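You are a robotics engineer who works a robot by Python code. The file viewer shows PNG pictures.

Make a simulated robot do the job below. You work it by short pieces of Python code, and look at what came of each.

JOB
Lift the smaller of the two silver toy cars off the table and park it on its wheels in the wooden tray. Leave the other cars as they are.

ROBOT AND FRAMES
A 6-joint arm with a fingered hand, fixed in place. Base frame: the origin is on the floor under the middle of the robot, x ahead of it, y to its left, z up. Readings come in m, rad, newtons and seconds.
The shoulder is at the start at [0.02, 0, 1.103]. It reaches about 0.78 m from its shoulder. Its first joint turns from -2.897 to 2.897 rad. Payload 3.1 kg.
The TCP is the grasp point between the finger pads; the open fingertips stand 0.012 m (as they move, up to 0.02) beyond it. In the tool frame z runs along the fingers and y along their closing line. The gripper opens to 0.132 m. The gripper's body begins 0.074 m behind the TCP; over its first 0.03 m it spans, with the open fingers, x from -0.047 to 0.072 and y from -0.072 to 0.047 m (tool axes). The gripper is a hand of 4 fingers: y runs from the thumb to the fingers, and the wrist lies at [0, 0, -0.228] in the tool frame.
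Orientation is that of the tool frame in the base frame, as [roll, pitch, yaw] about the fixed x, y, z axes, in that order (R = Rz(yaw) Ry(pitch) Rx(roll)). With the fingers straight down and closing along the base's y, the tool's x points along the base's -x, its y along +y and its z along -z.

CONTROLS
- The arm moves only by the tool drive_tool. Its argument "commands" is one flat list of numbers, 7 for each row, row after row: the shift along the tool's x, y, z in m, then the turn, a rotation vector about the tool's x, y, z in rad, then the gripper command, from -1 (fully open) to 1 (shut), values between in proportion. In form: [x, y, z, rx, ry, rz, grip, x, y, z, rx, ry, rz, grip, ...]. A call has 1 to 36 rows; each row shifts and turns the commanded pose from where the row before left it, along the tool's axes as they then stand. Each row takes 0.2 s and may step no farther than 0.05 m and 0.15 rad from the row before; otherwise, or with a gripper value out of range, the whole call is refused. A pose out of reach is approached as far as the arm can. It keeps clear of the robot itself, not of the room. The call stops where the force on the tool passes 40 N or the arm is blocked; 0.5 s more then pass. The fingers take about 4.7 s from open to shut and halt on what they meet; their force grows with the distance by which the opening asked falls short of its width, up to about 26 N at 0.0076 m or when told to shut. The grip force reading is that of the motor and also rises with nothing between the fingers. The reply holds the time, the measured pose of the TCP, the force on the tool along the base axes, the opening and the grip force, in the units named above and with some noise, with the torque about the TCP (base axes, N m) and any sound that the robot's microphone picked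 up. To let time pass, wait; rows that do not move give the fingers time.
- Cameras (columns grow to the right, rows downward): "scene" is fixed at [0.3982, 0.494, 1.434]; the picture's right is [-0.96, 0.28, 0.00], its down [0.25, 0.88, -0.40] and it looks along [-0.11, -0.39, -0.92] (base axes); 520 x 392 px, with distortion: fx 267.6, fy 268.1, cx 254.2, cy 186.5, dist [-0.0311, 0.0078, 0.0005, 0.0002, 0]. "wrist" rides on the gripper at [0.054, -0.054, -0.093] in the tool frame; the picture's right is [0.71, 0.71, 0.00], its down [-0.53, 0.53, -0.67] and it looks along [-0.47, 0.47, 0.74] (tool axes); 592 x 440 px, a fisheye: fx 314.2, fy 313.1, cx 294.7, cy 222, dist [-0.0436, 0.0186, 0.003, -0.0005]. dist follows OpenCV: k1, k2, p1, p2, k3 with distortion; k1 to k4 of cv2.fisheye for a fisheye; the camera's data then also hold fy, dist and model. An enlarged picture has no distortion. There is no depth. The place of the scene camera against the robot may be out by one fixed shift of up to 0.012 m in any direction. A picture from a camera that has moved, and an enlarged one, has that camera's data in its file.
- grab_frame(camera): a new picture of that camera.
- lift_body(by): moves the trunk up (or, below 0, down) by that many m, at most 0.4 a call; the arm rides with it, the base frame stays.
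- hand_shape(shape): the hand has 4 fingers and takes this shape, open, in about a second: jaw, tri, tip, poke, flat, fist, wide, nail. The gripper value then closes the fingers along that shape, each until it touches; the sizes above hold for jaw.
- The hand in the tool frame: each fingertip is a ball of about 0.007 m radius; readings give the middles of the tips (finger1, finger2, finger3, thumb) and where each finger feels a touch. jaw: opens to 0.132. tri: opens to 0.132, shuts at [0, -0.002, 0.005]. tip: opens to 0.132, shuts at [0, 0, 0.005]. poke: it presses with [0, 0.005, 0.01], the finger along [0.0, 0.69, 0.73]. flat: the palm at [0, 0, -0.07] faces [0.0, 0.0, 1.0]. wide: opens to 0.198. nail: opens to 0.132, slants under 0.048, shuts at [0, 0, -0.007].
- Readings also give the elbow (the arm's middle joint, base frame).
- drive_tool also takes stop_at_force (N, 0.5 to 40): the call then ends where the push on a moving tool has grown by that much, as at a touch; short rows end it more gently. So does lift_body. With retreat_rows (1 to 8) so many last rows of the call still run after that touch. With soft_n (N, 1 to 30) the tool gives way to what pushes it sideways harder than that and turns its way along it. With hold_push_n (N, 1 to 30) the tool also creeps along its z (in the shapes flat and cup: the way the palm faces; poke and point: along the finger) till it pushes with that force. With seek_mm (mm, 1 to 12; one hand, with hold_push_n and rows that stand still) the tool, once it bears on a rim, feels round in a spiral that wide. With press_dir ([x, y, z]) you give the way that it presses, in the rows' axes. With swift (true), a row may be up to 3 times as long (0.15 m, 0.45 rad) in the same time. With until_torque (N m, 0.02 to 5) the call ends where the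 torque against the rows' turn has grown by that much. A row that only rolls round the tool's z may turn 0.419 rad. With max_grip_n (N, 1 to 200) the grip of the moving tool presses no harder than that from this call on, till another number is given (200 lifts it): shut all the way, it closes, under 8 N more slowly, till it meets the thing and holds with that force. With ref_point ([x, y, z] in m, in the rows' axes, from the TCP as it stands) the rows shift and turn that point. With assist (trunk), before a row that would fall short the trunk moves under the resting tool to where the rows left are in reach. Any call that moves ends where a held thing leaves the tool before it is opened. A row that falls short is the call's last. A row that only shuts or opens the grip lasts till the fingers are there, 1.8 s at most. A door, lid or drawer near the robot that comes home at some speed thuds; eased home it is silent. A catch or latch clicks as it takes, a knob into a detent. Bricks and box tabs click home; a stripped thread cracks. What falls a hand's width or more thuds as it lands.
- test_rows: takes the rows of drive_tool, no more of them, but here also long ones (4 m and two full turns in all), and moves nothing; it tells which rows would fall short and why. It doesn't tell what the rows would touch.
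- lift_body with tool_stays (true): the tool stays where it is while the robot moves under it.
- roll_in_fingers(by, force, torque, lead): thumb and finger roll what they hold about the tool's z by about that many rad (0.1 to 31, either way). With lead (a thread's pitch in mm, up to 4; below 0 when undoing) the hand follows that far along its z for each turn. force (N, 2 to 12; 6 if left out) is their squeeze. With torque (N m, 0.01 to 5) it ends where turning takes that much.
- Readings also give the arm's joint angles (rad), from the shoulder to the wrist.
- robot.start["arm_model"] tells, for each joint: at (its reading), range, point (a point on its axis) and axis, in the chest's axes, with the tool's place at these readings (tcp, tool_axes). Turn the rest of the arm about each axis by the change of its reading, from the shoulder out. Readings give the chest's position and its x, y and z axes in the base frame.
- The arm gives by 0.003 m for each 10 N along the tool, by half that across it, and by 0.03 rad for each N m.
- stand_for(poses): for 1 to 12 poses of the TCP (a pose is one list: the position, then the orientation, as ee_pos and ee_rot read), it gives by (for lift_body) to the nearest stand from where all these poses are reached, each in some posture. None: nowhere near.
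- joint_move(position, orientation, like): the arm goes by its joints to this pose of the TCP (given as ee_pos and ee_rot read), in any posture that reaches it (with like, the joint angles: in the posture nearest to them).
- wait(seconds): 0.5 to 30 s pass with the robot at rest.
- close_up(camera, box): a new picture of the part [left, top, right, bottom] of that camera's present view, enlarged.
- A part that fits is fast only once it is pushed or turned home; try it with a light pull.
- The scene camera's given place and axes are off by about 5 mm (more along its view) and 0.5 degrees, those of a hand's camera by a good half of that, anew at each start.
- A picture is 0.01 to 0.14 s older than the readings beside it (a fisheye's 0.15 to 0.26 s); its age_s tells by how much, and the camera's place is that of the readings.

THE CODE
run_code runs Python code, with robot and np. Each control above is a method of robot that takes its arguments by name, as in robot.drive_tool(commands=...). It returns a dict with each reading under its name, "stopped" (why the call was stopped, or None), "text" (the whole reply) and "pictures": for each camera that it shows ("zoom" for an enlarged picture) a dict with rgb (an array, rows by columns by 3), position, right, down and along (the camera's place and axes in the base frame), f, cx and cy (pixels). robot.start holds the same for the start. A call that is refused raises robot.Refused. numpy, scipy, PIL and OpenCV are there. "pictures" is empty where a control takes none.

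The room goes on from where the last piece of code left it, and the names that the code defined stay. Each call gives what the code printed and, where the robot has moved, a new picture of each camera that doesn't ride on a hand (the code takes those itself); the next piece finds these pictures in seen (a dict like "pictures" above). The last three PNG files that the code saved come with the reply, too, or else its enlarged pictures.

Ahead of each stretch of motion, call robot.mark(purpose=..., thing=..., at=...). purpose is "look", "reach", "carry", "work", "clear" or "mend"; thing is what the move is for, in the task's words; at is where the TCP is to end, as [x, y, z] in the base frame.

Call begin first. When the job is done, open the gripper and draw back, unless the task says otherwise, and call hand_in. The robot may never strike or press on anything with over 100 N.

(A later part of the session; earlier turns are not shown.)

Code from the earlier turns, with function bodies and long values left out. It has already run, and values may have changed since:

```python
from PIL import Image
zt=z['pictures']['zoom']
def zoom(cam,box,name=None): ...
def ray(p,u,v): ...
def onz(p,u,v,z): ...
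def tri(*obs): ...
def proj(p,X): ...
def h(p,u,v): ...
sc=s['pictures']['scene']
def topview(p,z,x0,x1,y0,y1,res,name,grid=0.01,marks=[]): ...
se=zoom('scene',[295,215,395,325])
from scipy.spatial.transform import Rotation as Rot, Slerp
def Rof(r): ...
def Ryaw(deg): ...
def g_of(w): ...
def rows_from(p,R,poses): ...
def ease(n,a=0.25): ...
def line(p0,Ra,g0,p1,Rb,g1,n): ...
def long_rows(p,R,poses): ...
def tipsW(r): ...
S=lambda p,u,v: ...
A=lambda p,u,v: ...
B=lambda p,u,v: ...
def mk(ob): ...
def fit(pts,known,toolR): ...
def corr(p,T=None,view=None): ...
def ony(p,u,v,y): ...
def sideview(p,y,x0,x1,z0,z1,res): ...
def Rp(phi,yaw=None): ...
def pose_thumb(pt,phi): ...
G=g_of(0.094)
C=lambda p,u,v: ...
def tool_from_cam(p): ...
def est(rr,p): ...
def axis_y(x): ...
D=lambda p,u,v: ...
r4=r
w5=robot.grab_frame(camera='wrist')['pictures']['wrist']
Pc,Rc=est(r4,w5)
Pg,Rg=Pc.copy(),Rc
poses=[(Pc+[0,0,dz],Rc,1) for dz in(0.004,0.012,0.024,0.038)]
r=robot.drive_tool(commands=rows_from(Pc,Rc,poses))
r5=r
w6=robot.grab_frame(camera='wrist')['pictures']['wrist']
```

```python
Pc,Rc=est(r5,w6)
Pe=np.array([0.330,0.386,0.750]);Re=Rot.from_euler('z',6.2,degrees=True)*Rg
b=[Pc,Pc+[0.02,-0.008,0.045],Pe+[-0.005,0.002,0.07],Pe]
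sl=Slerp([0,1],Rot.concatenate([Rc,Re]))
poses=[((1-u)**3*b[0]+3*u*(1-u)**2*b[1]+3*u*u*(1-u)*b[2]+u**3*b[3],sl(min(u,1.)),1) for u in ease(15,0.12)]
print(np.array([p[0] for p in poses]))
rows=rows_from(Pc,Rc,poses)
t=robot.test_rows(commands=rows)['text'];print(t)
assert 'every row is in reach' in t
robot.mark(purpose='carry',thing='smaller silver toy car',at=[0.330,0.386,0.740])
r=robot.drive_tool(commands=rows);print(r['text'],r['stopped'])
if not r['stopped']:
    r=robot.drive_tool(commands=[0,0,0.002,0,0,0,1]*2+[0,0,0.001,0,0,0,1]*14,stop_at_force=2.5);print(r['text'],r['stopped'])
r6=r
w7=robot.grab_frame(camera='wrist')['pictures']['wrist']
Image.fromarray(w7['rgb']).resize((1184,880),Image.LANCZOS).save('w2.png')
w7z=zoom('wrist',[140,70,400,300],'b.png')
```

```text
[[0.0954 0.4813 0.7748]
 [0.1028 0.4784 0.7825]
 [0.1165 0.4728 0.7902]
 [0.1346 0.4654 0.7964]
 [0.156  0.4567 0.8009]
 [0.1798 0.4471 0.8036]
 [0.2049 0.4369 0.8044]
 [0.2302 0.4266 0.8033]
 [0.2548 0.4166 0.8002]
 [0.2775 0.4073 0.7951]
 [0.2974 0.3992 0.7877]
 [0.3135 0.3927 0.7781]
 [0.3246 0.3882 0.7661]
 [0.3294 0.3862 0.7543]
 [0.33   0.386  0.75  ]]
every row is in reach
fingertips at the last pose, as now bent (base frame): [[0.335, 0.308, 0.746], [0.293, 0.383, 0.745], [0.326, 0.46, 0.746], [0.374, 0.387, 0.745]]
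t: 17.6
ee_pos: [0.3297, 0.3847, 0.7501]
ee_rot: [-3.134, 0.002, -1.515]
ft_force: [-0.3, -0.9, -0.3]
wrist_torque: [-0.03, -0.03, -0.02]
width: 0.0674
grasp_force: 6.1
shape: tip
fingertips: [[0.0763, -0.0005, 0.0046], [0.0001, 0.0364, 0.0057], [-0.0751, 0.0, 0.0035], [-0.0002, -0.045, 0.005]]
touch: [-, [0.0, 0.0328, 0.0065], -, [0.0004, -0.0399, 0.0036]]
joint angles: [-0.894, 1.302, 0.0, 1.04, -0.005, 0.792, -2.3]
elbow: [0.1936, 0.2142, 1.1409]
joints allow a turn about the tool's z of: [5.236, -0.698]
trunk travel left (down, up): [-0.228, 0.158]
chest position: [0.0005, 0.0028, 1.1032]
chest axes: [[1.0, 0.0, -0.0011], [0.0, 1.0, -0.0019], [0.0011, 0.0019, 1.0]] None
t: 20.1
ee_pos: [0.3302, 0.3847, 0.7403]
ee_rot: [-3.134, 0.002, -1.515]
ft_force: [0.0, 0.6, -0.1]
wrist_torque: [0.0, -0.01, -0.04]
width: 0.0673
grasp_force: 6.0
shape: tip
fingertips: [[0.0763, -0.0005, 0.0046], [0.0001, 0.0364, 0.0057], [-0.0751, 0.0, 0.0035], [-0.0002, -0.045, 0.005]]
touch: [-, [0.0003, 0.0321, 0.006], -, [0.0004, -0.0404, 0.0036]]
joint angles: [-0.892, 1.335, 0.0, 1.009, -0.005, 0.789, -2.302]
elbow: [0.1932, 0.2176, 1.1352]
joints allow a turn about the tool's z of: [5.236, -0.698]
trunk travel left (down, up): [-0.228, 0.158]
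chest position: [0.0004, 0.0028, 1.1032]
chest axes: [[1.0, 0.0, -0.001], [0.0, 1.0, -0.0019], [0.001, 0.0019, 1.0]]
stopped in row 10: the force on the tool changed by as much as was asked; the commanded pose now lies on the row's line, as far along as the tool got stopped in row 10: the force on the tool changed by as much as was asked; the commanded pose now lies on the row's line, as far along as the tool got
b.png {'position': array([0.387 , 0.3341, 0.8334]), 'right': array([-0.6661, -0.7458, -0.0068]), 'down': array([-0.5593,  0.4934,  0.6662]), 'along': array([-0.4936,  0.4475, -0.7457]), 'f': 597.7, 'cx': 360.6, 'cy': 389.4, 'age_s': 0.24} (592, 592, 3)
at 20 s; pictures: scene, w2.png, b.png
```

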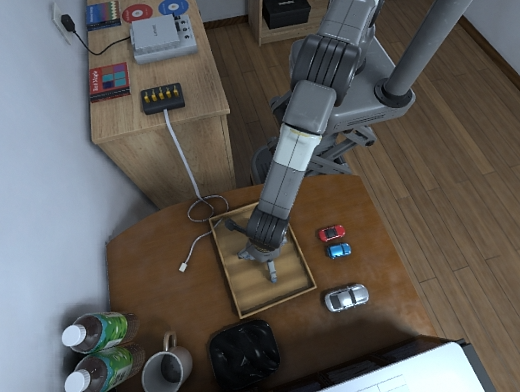

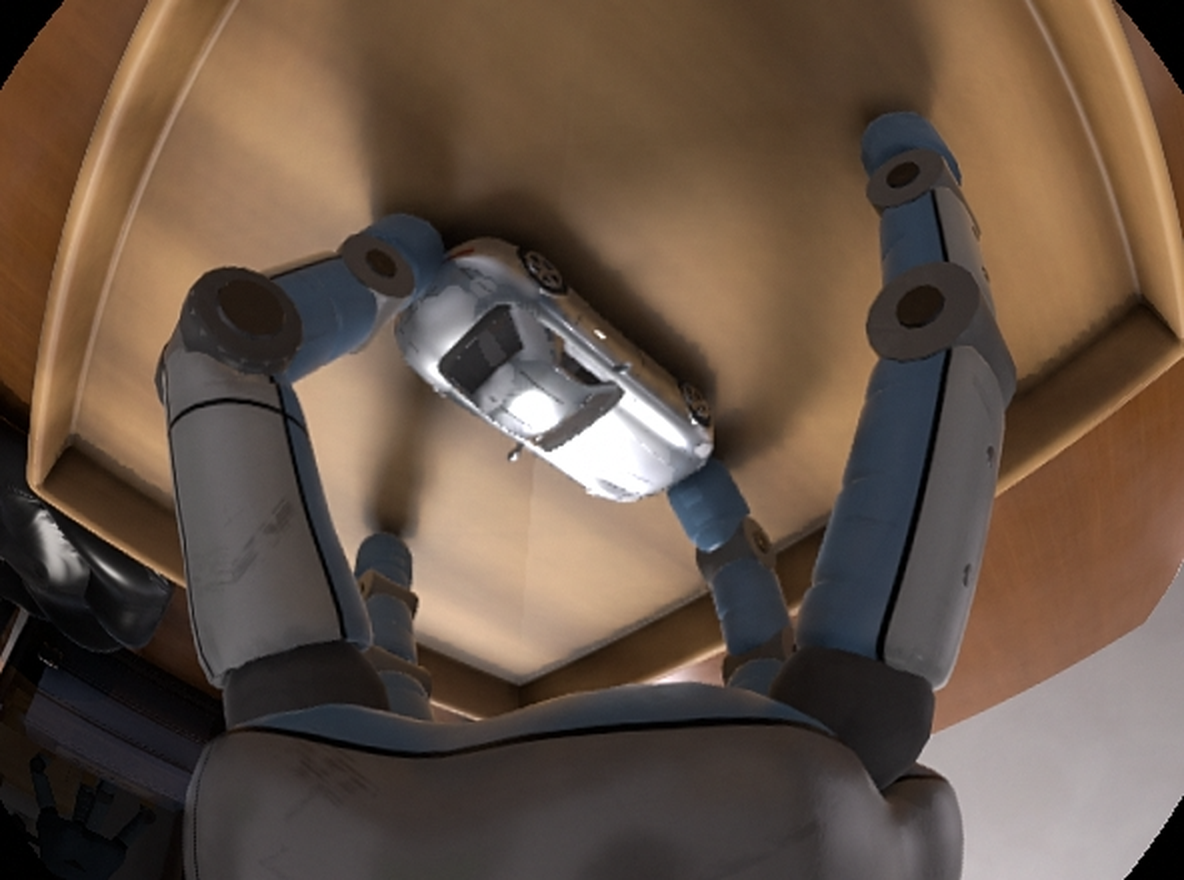

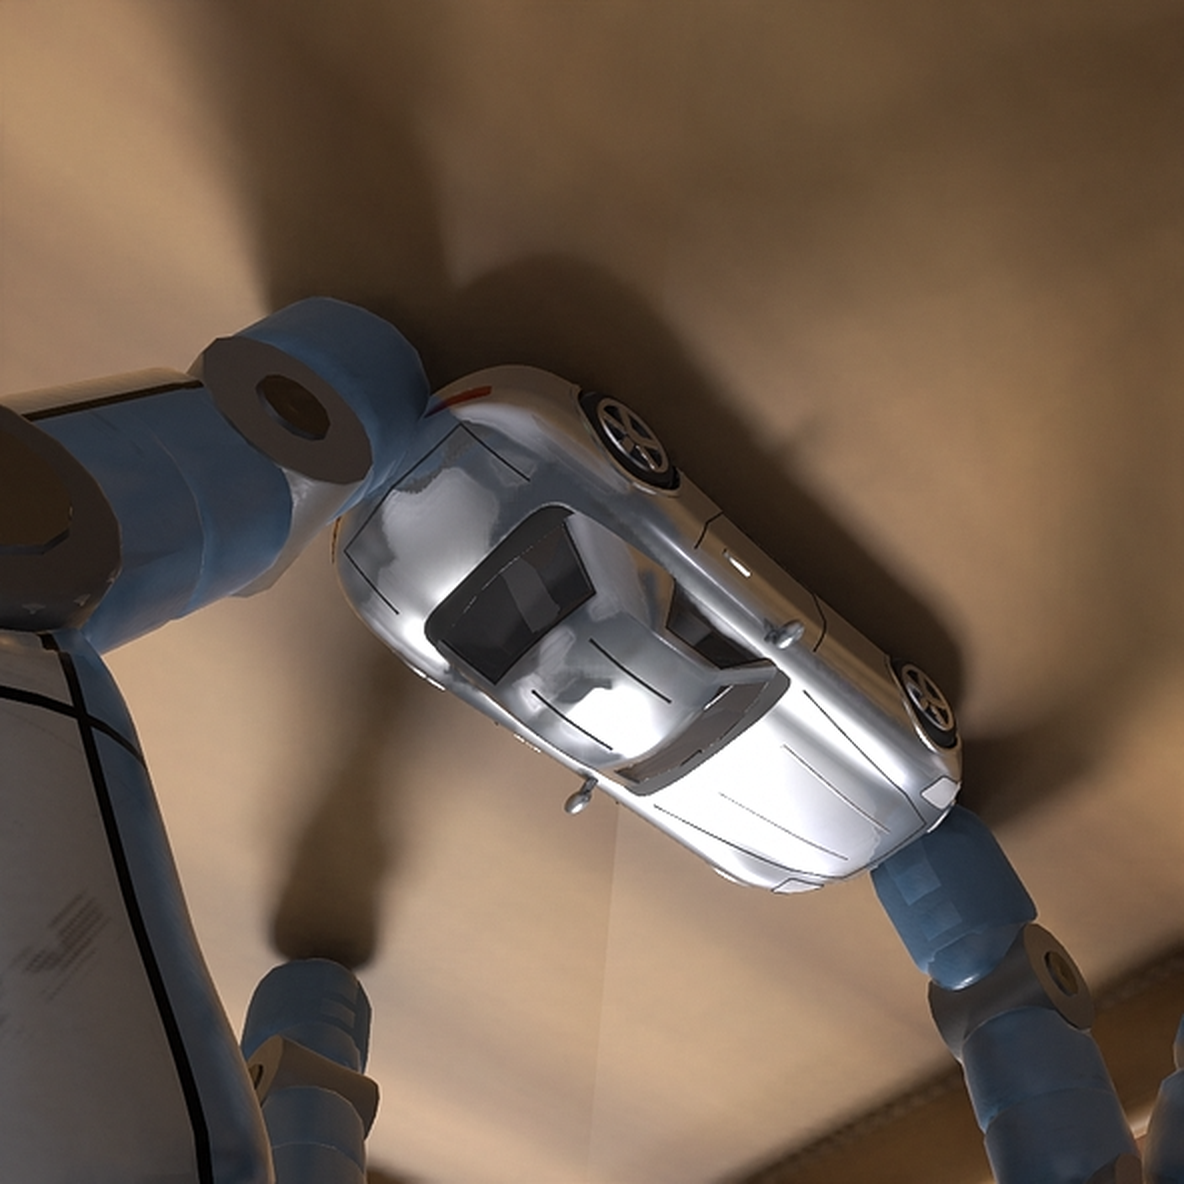

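```python
Pc,Rc=est(r6,w7)
Pe=np.array([0.285,0.315,0.87])
robot.mark(purpose='clear',thing='smaller silver toy car',at=list(map(float,Pe)))
r=robot.drive_tool(commands=[0,0,0,0,0,0,g_of(0.094)]);print(r['text'],r['stopped'])
if r['width']>0.085:
    b=[Pc,Pc+[0,0,0.06],Pc+[0,0,0.10],Pe]
    us=ease(9,0.3)
    poses=[((1-u)**3*b[0]+3*u*(1-u)**2*b[1]+3*u*u*(1-u)*b[2]+u**3*b[3],Rc,max(-1,G+(-1-G)*(i+1)/5)) for i,u in enumerate(us)]
    r=robot.drive_tool(commands=rows_from(Pc,Rc,poses));print(r['text'],r['stopped'])
w8=robot.grab_frame(camera='wrist')['pictures']['wrist']
Image.fromarray(w8['rgb']).resize((1184,880),Image.LANCZOS).save('w2.png')
zt2=zoom('scene',[190,180,390,330])
Image.fromarray(np.hstack([zt['rgb'],zt2['rgb']])).save('a.png')
se2=zoom('scene',[295,215,395,325])
Image.fromarray(np.hstack([se2['rgb'],(se['rgb']//2+se2['rgb']//2).astype(np.uint8)])).save('b.png')
```

```text
t: 21.6
ee_pos: [0.3299, 0.3849, 0.74]
ee_rot: [-3.134, 0.002, -1.515]
ft_force: [-0.3, -0.9, 0.3]
mean force: [0.0, 0.32, 0.1]
wrist_torque: [-0.03, 0.0, -0.04]
width: 0.0948
grasp_force: 5.7
shape: tip
fingertips: [[0.0932, 0.0002, -0.007], [0.0002, 0.053, 0.005], [-0.0948, 0.0001, -0.009], [-0.0002, -0.0545, 0.0044]]
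joint angles: [-0.894, 1.335, 0.0, 1.011, -0.005, 0.787, -2.3]
elbow: [0.1907, 0.2121, 1.1333]
joints allow a turn about the tool's z of: [5.236, -0.698]
trunk travel left (down, up): [-0.228, 0.158]
chest position: [0.0004, 0.0028, 1.1032]
chest axes: [[1.0, 0.0, -0.001], [0.0, 1.0, -0.0019], [0.001, 0.0019, 1.0]] None
t: 23.9
ee_pos: [0.2851, 0.315, 0.87]
ee_rot: [-3.132, 0.002, -1.515]
ft_force: [0.7, -0.2, 0.4]
wrist_torque: [-0.02, 0.01, -0.02]
width: 0.1317
grasp_force: 0.1
shape: tip
fingertips: [[0.0932, 0.0007, -0.0073], [0.0002, 0.0729, 0.0041], [-0.0926, 0.0006, -0.0062], [0.0007, -0.0731, 0.0053]]
joint angles: [-0.871, 0.733, 0.0, 1.712, -0.007, 0.688, -2.321]
elbow: [0.1564, 0.1606, 1.2844]
joints allow a turn about the tool's z of: [5.236, -0.698]
trunk travel left (down, up): [-0.228, 0.158]
chest position: [0.0003, 0.0026, 1.1032]
chest axes: [[1.0, 0.0, -0.0009], [0.0, 1.0, -0.0017], [0.0009, 0.0017, 1.0]] None
None {'position': array([0.3982, 0.494 , 1.434 ]), 'right': array([-0.9611,  0.2764,  0.    ]), 'down': array([ 0.2531,  0.8802, -0.4015]), 'along': array([-0.111 , -0.3859, -0.9158]), 'f': 686.8, 'cx': 166.3, 'cy': 17.8, 'age_s': 0.028} (392, 520, 3)
None {'position': array([0.3982, 0.494 , 1.434 ]), 'right': array([-0.9611,  0.2764,  0.    ]), 'down': array([ 0.2531,  0.8802, -0.4015]), 'along': array([-0.111 , -0.3859, -0.9158]), 'f': 937.7, 'cx': -61.9, 'cy': -99.8, 'age_s': 0.028} (392, 520, 3)
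at 24 s; pictures: scene, w2.png, a.png, b.png
```

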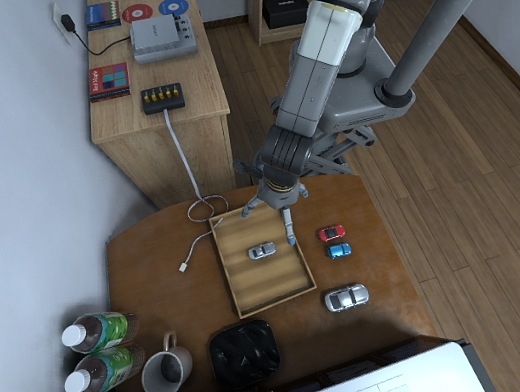

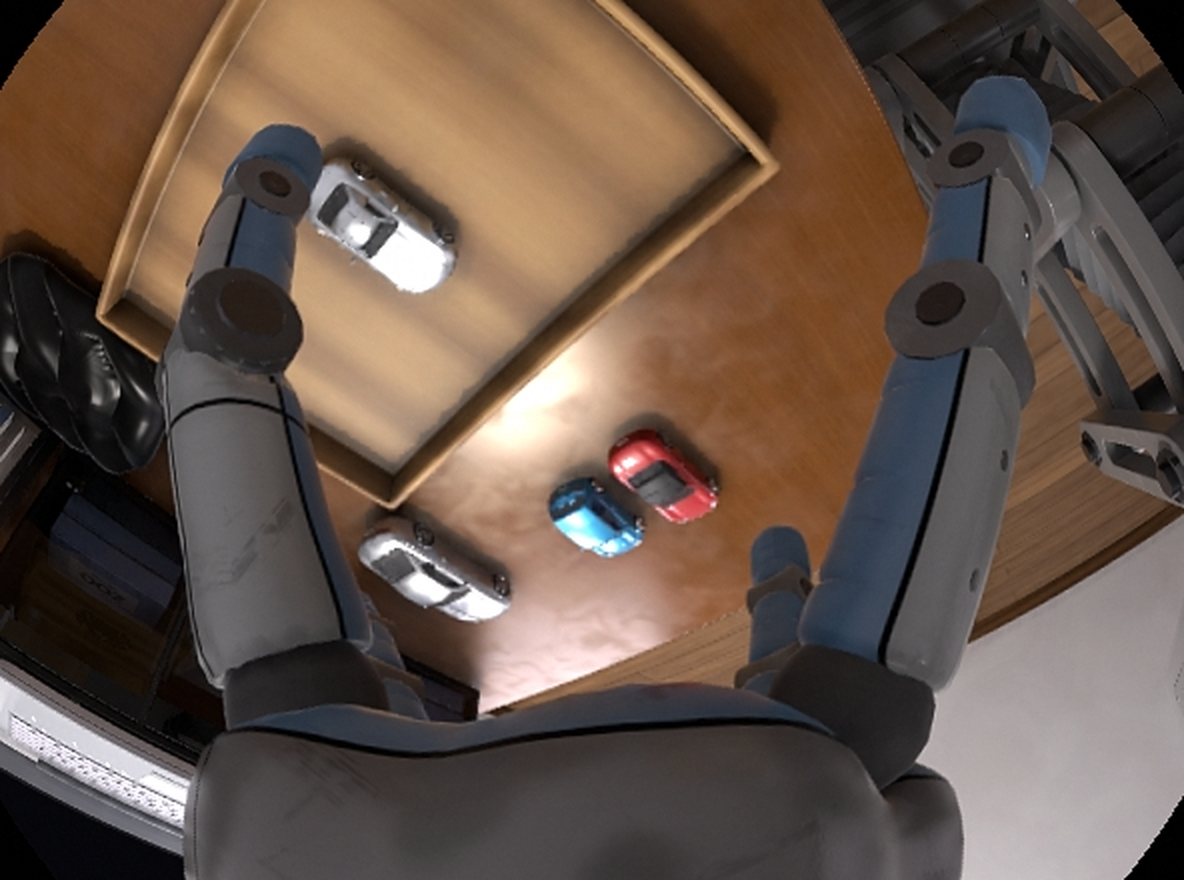

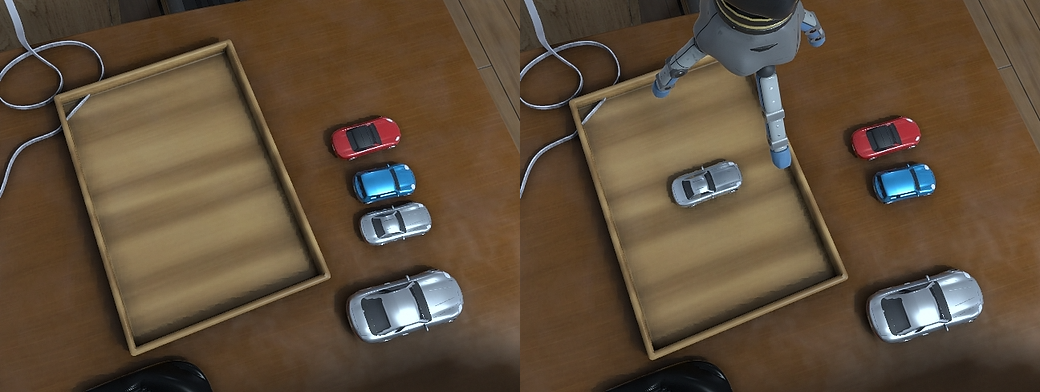

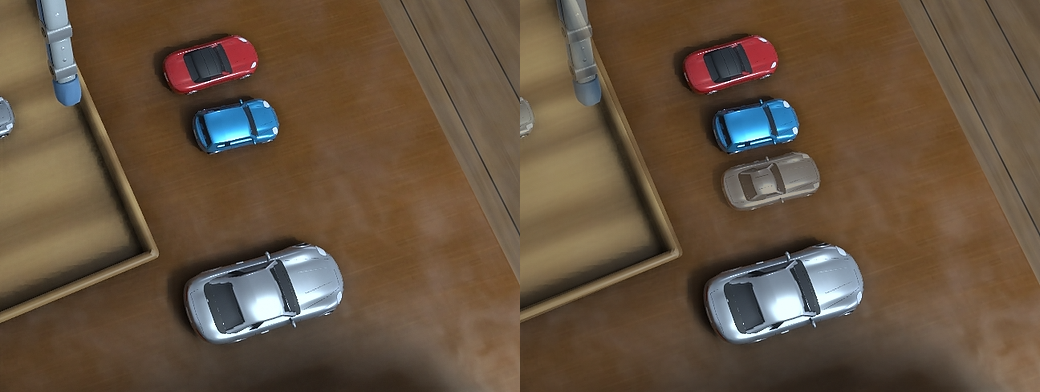

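```python
a0=robot.grab_frame(camera='scene')['pictures']['scene']
robot.wait(seconds=2)
zt3=zoom('scene',[190,180,390,330])
a1=robot.grab_frame(camera='scene')['pictures']['scene']
def df(p,q): return np.clip(np.abs(p['rgb'].astype(int)-q['rgb'].astype(int))*3,0,255).astype(np.uint8)
Image.fromarray(np.vstack([np.hstack([df(zt,zt3),df(zt2,zt3)]),np.hstack([df(sc,a1),df(a0,a1)])])).save('a.png')
for n,u0,u1 in(('b',(55,97),(50,101)),('d',(133,355),(130,359)),('c',(330,277),(327,278))):
    print(n,onz(zt,*u1,0.743)-onz(zt,*u0,0.743))
zc2=zoom('scene',[225,222,300,280],'b.png')
zc3=zoom('scene',[120,70,260,290],'c.png')
```

```text
None {'position': array([0.3982, 0.494 , 1.434 ]), 'right': array([-0.9611,  0.2764,  0.    ]), 'down': array([ 0.2531,  0.8802, -0.4015]), 'along': array([-0.111 , -0.3859, -0.9158]), 'f': 686.8, 'cx': 166.3, 'cy': 17.8, 'age_s': 0.03} (392, 520, 3)
b [0.0059 0.0028 0.    ]
d [0.0034 0.0024 0.    ]
c [0.003 0.    0.   ]
b.png {'position': array([0.3982, 0.494 , 1.434 ]), 'right': array([-0.9611,  0.2764,  0.    ]), 'down': array([ 0.2531,  0.8802, -0.4015]), 'along': array([-0.111 , -0.3859, -0.9158]), 'f': 1797.0, 'cx': 204.0, 'cy': -238.0, 'age_s': 0.03} (392, 520, 3)
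c.png {'position': array([0.3982, 0.494 , 1.434 ]), 'right': array([-0.9611,  0.2764,  0.    ]), 'down': array([ 0.2531,  0.8802, -0.4015]), 'along': array([-0.111 , -0.3859, -0.9158]), 'f': 471.2, 'cx': 374.6, 'cy': 207.6, 'age_s': 0.03} (392, 520, 3)
at 26 s; pictures: scene, a.png, b.png, c.png
```

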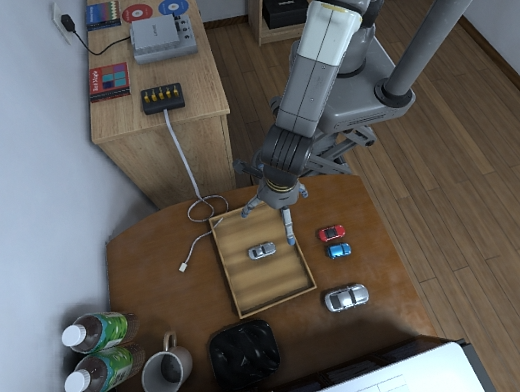

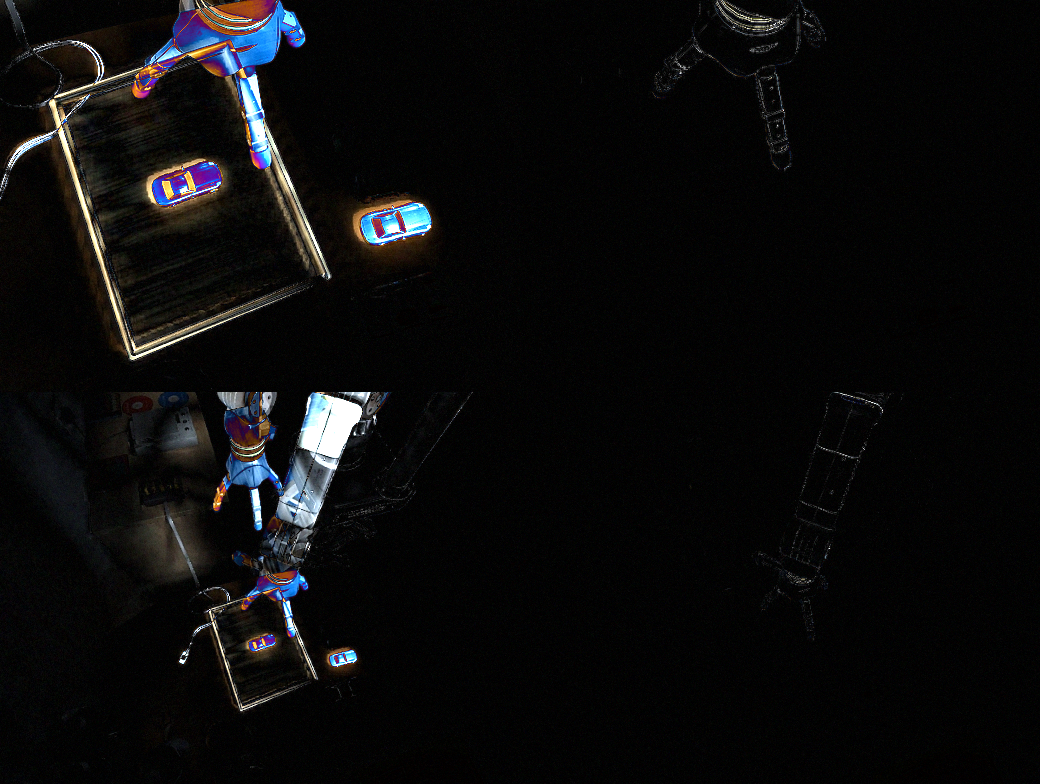

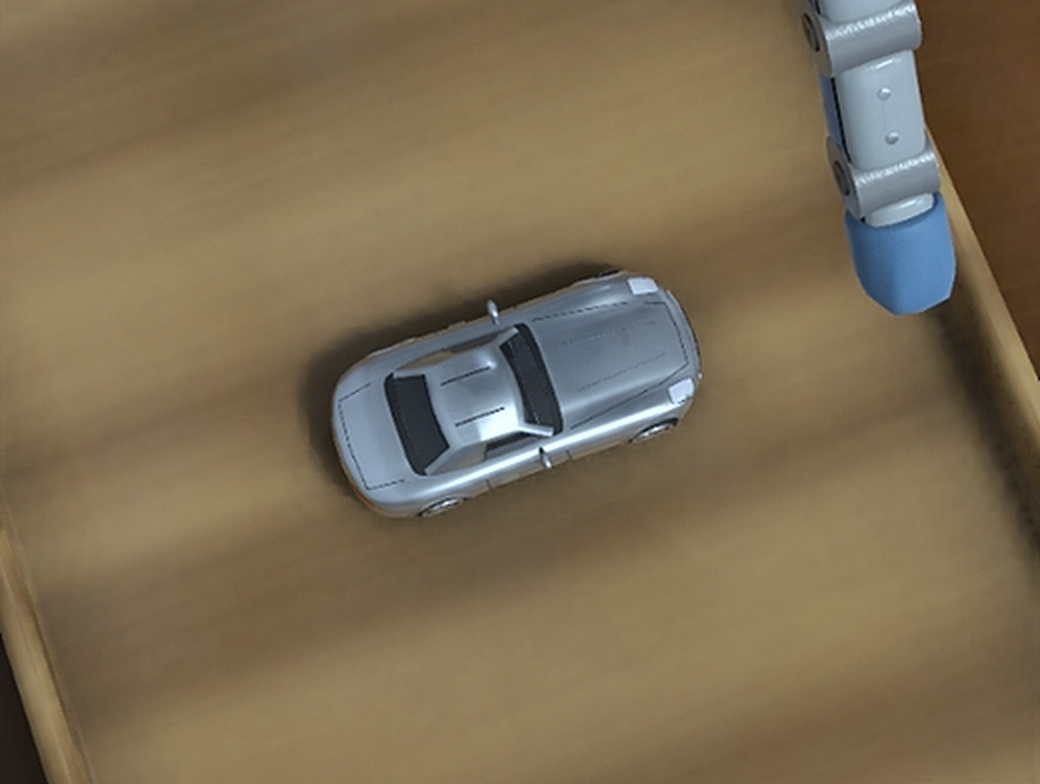

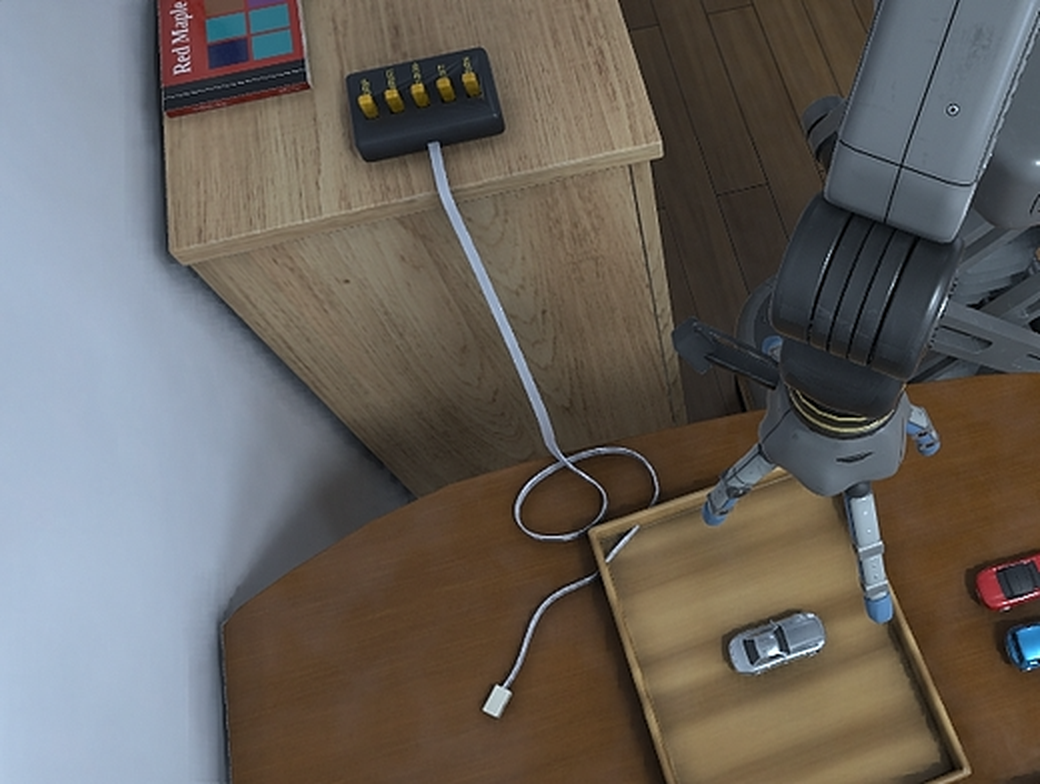

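Request:
hand_in()

```text
Handed in.
```

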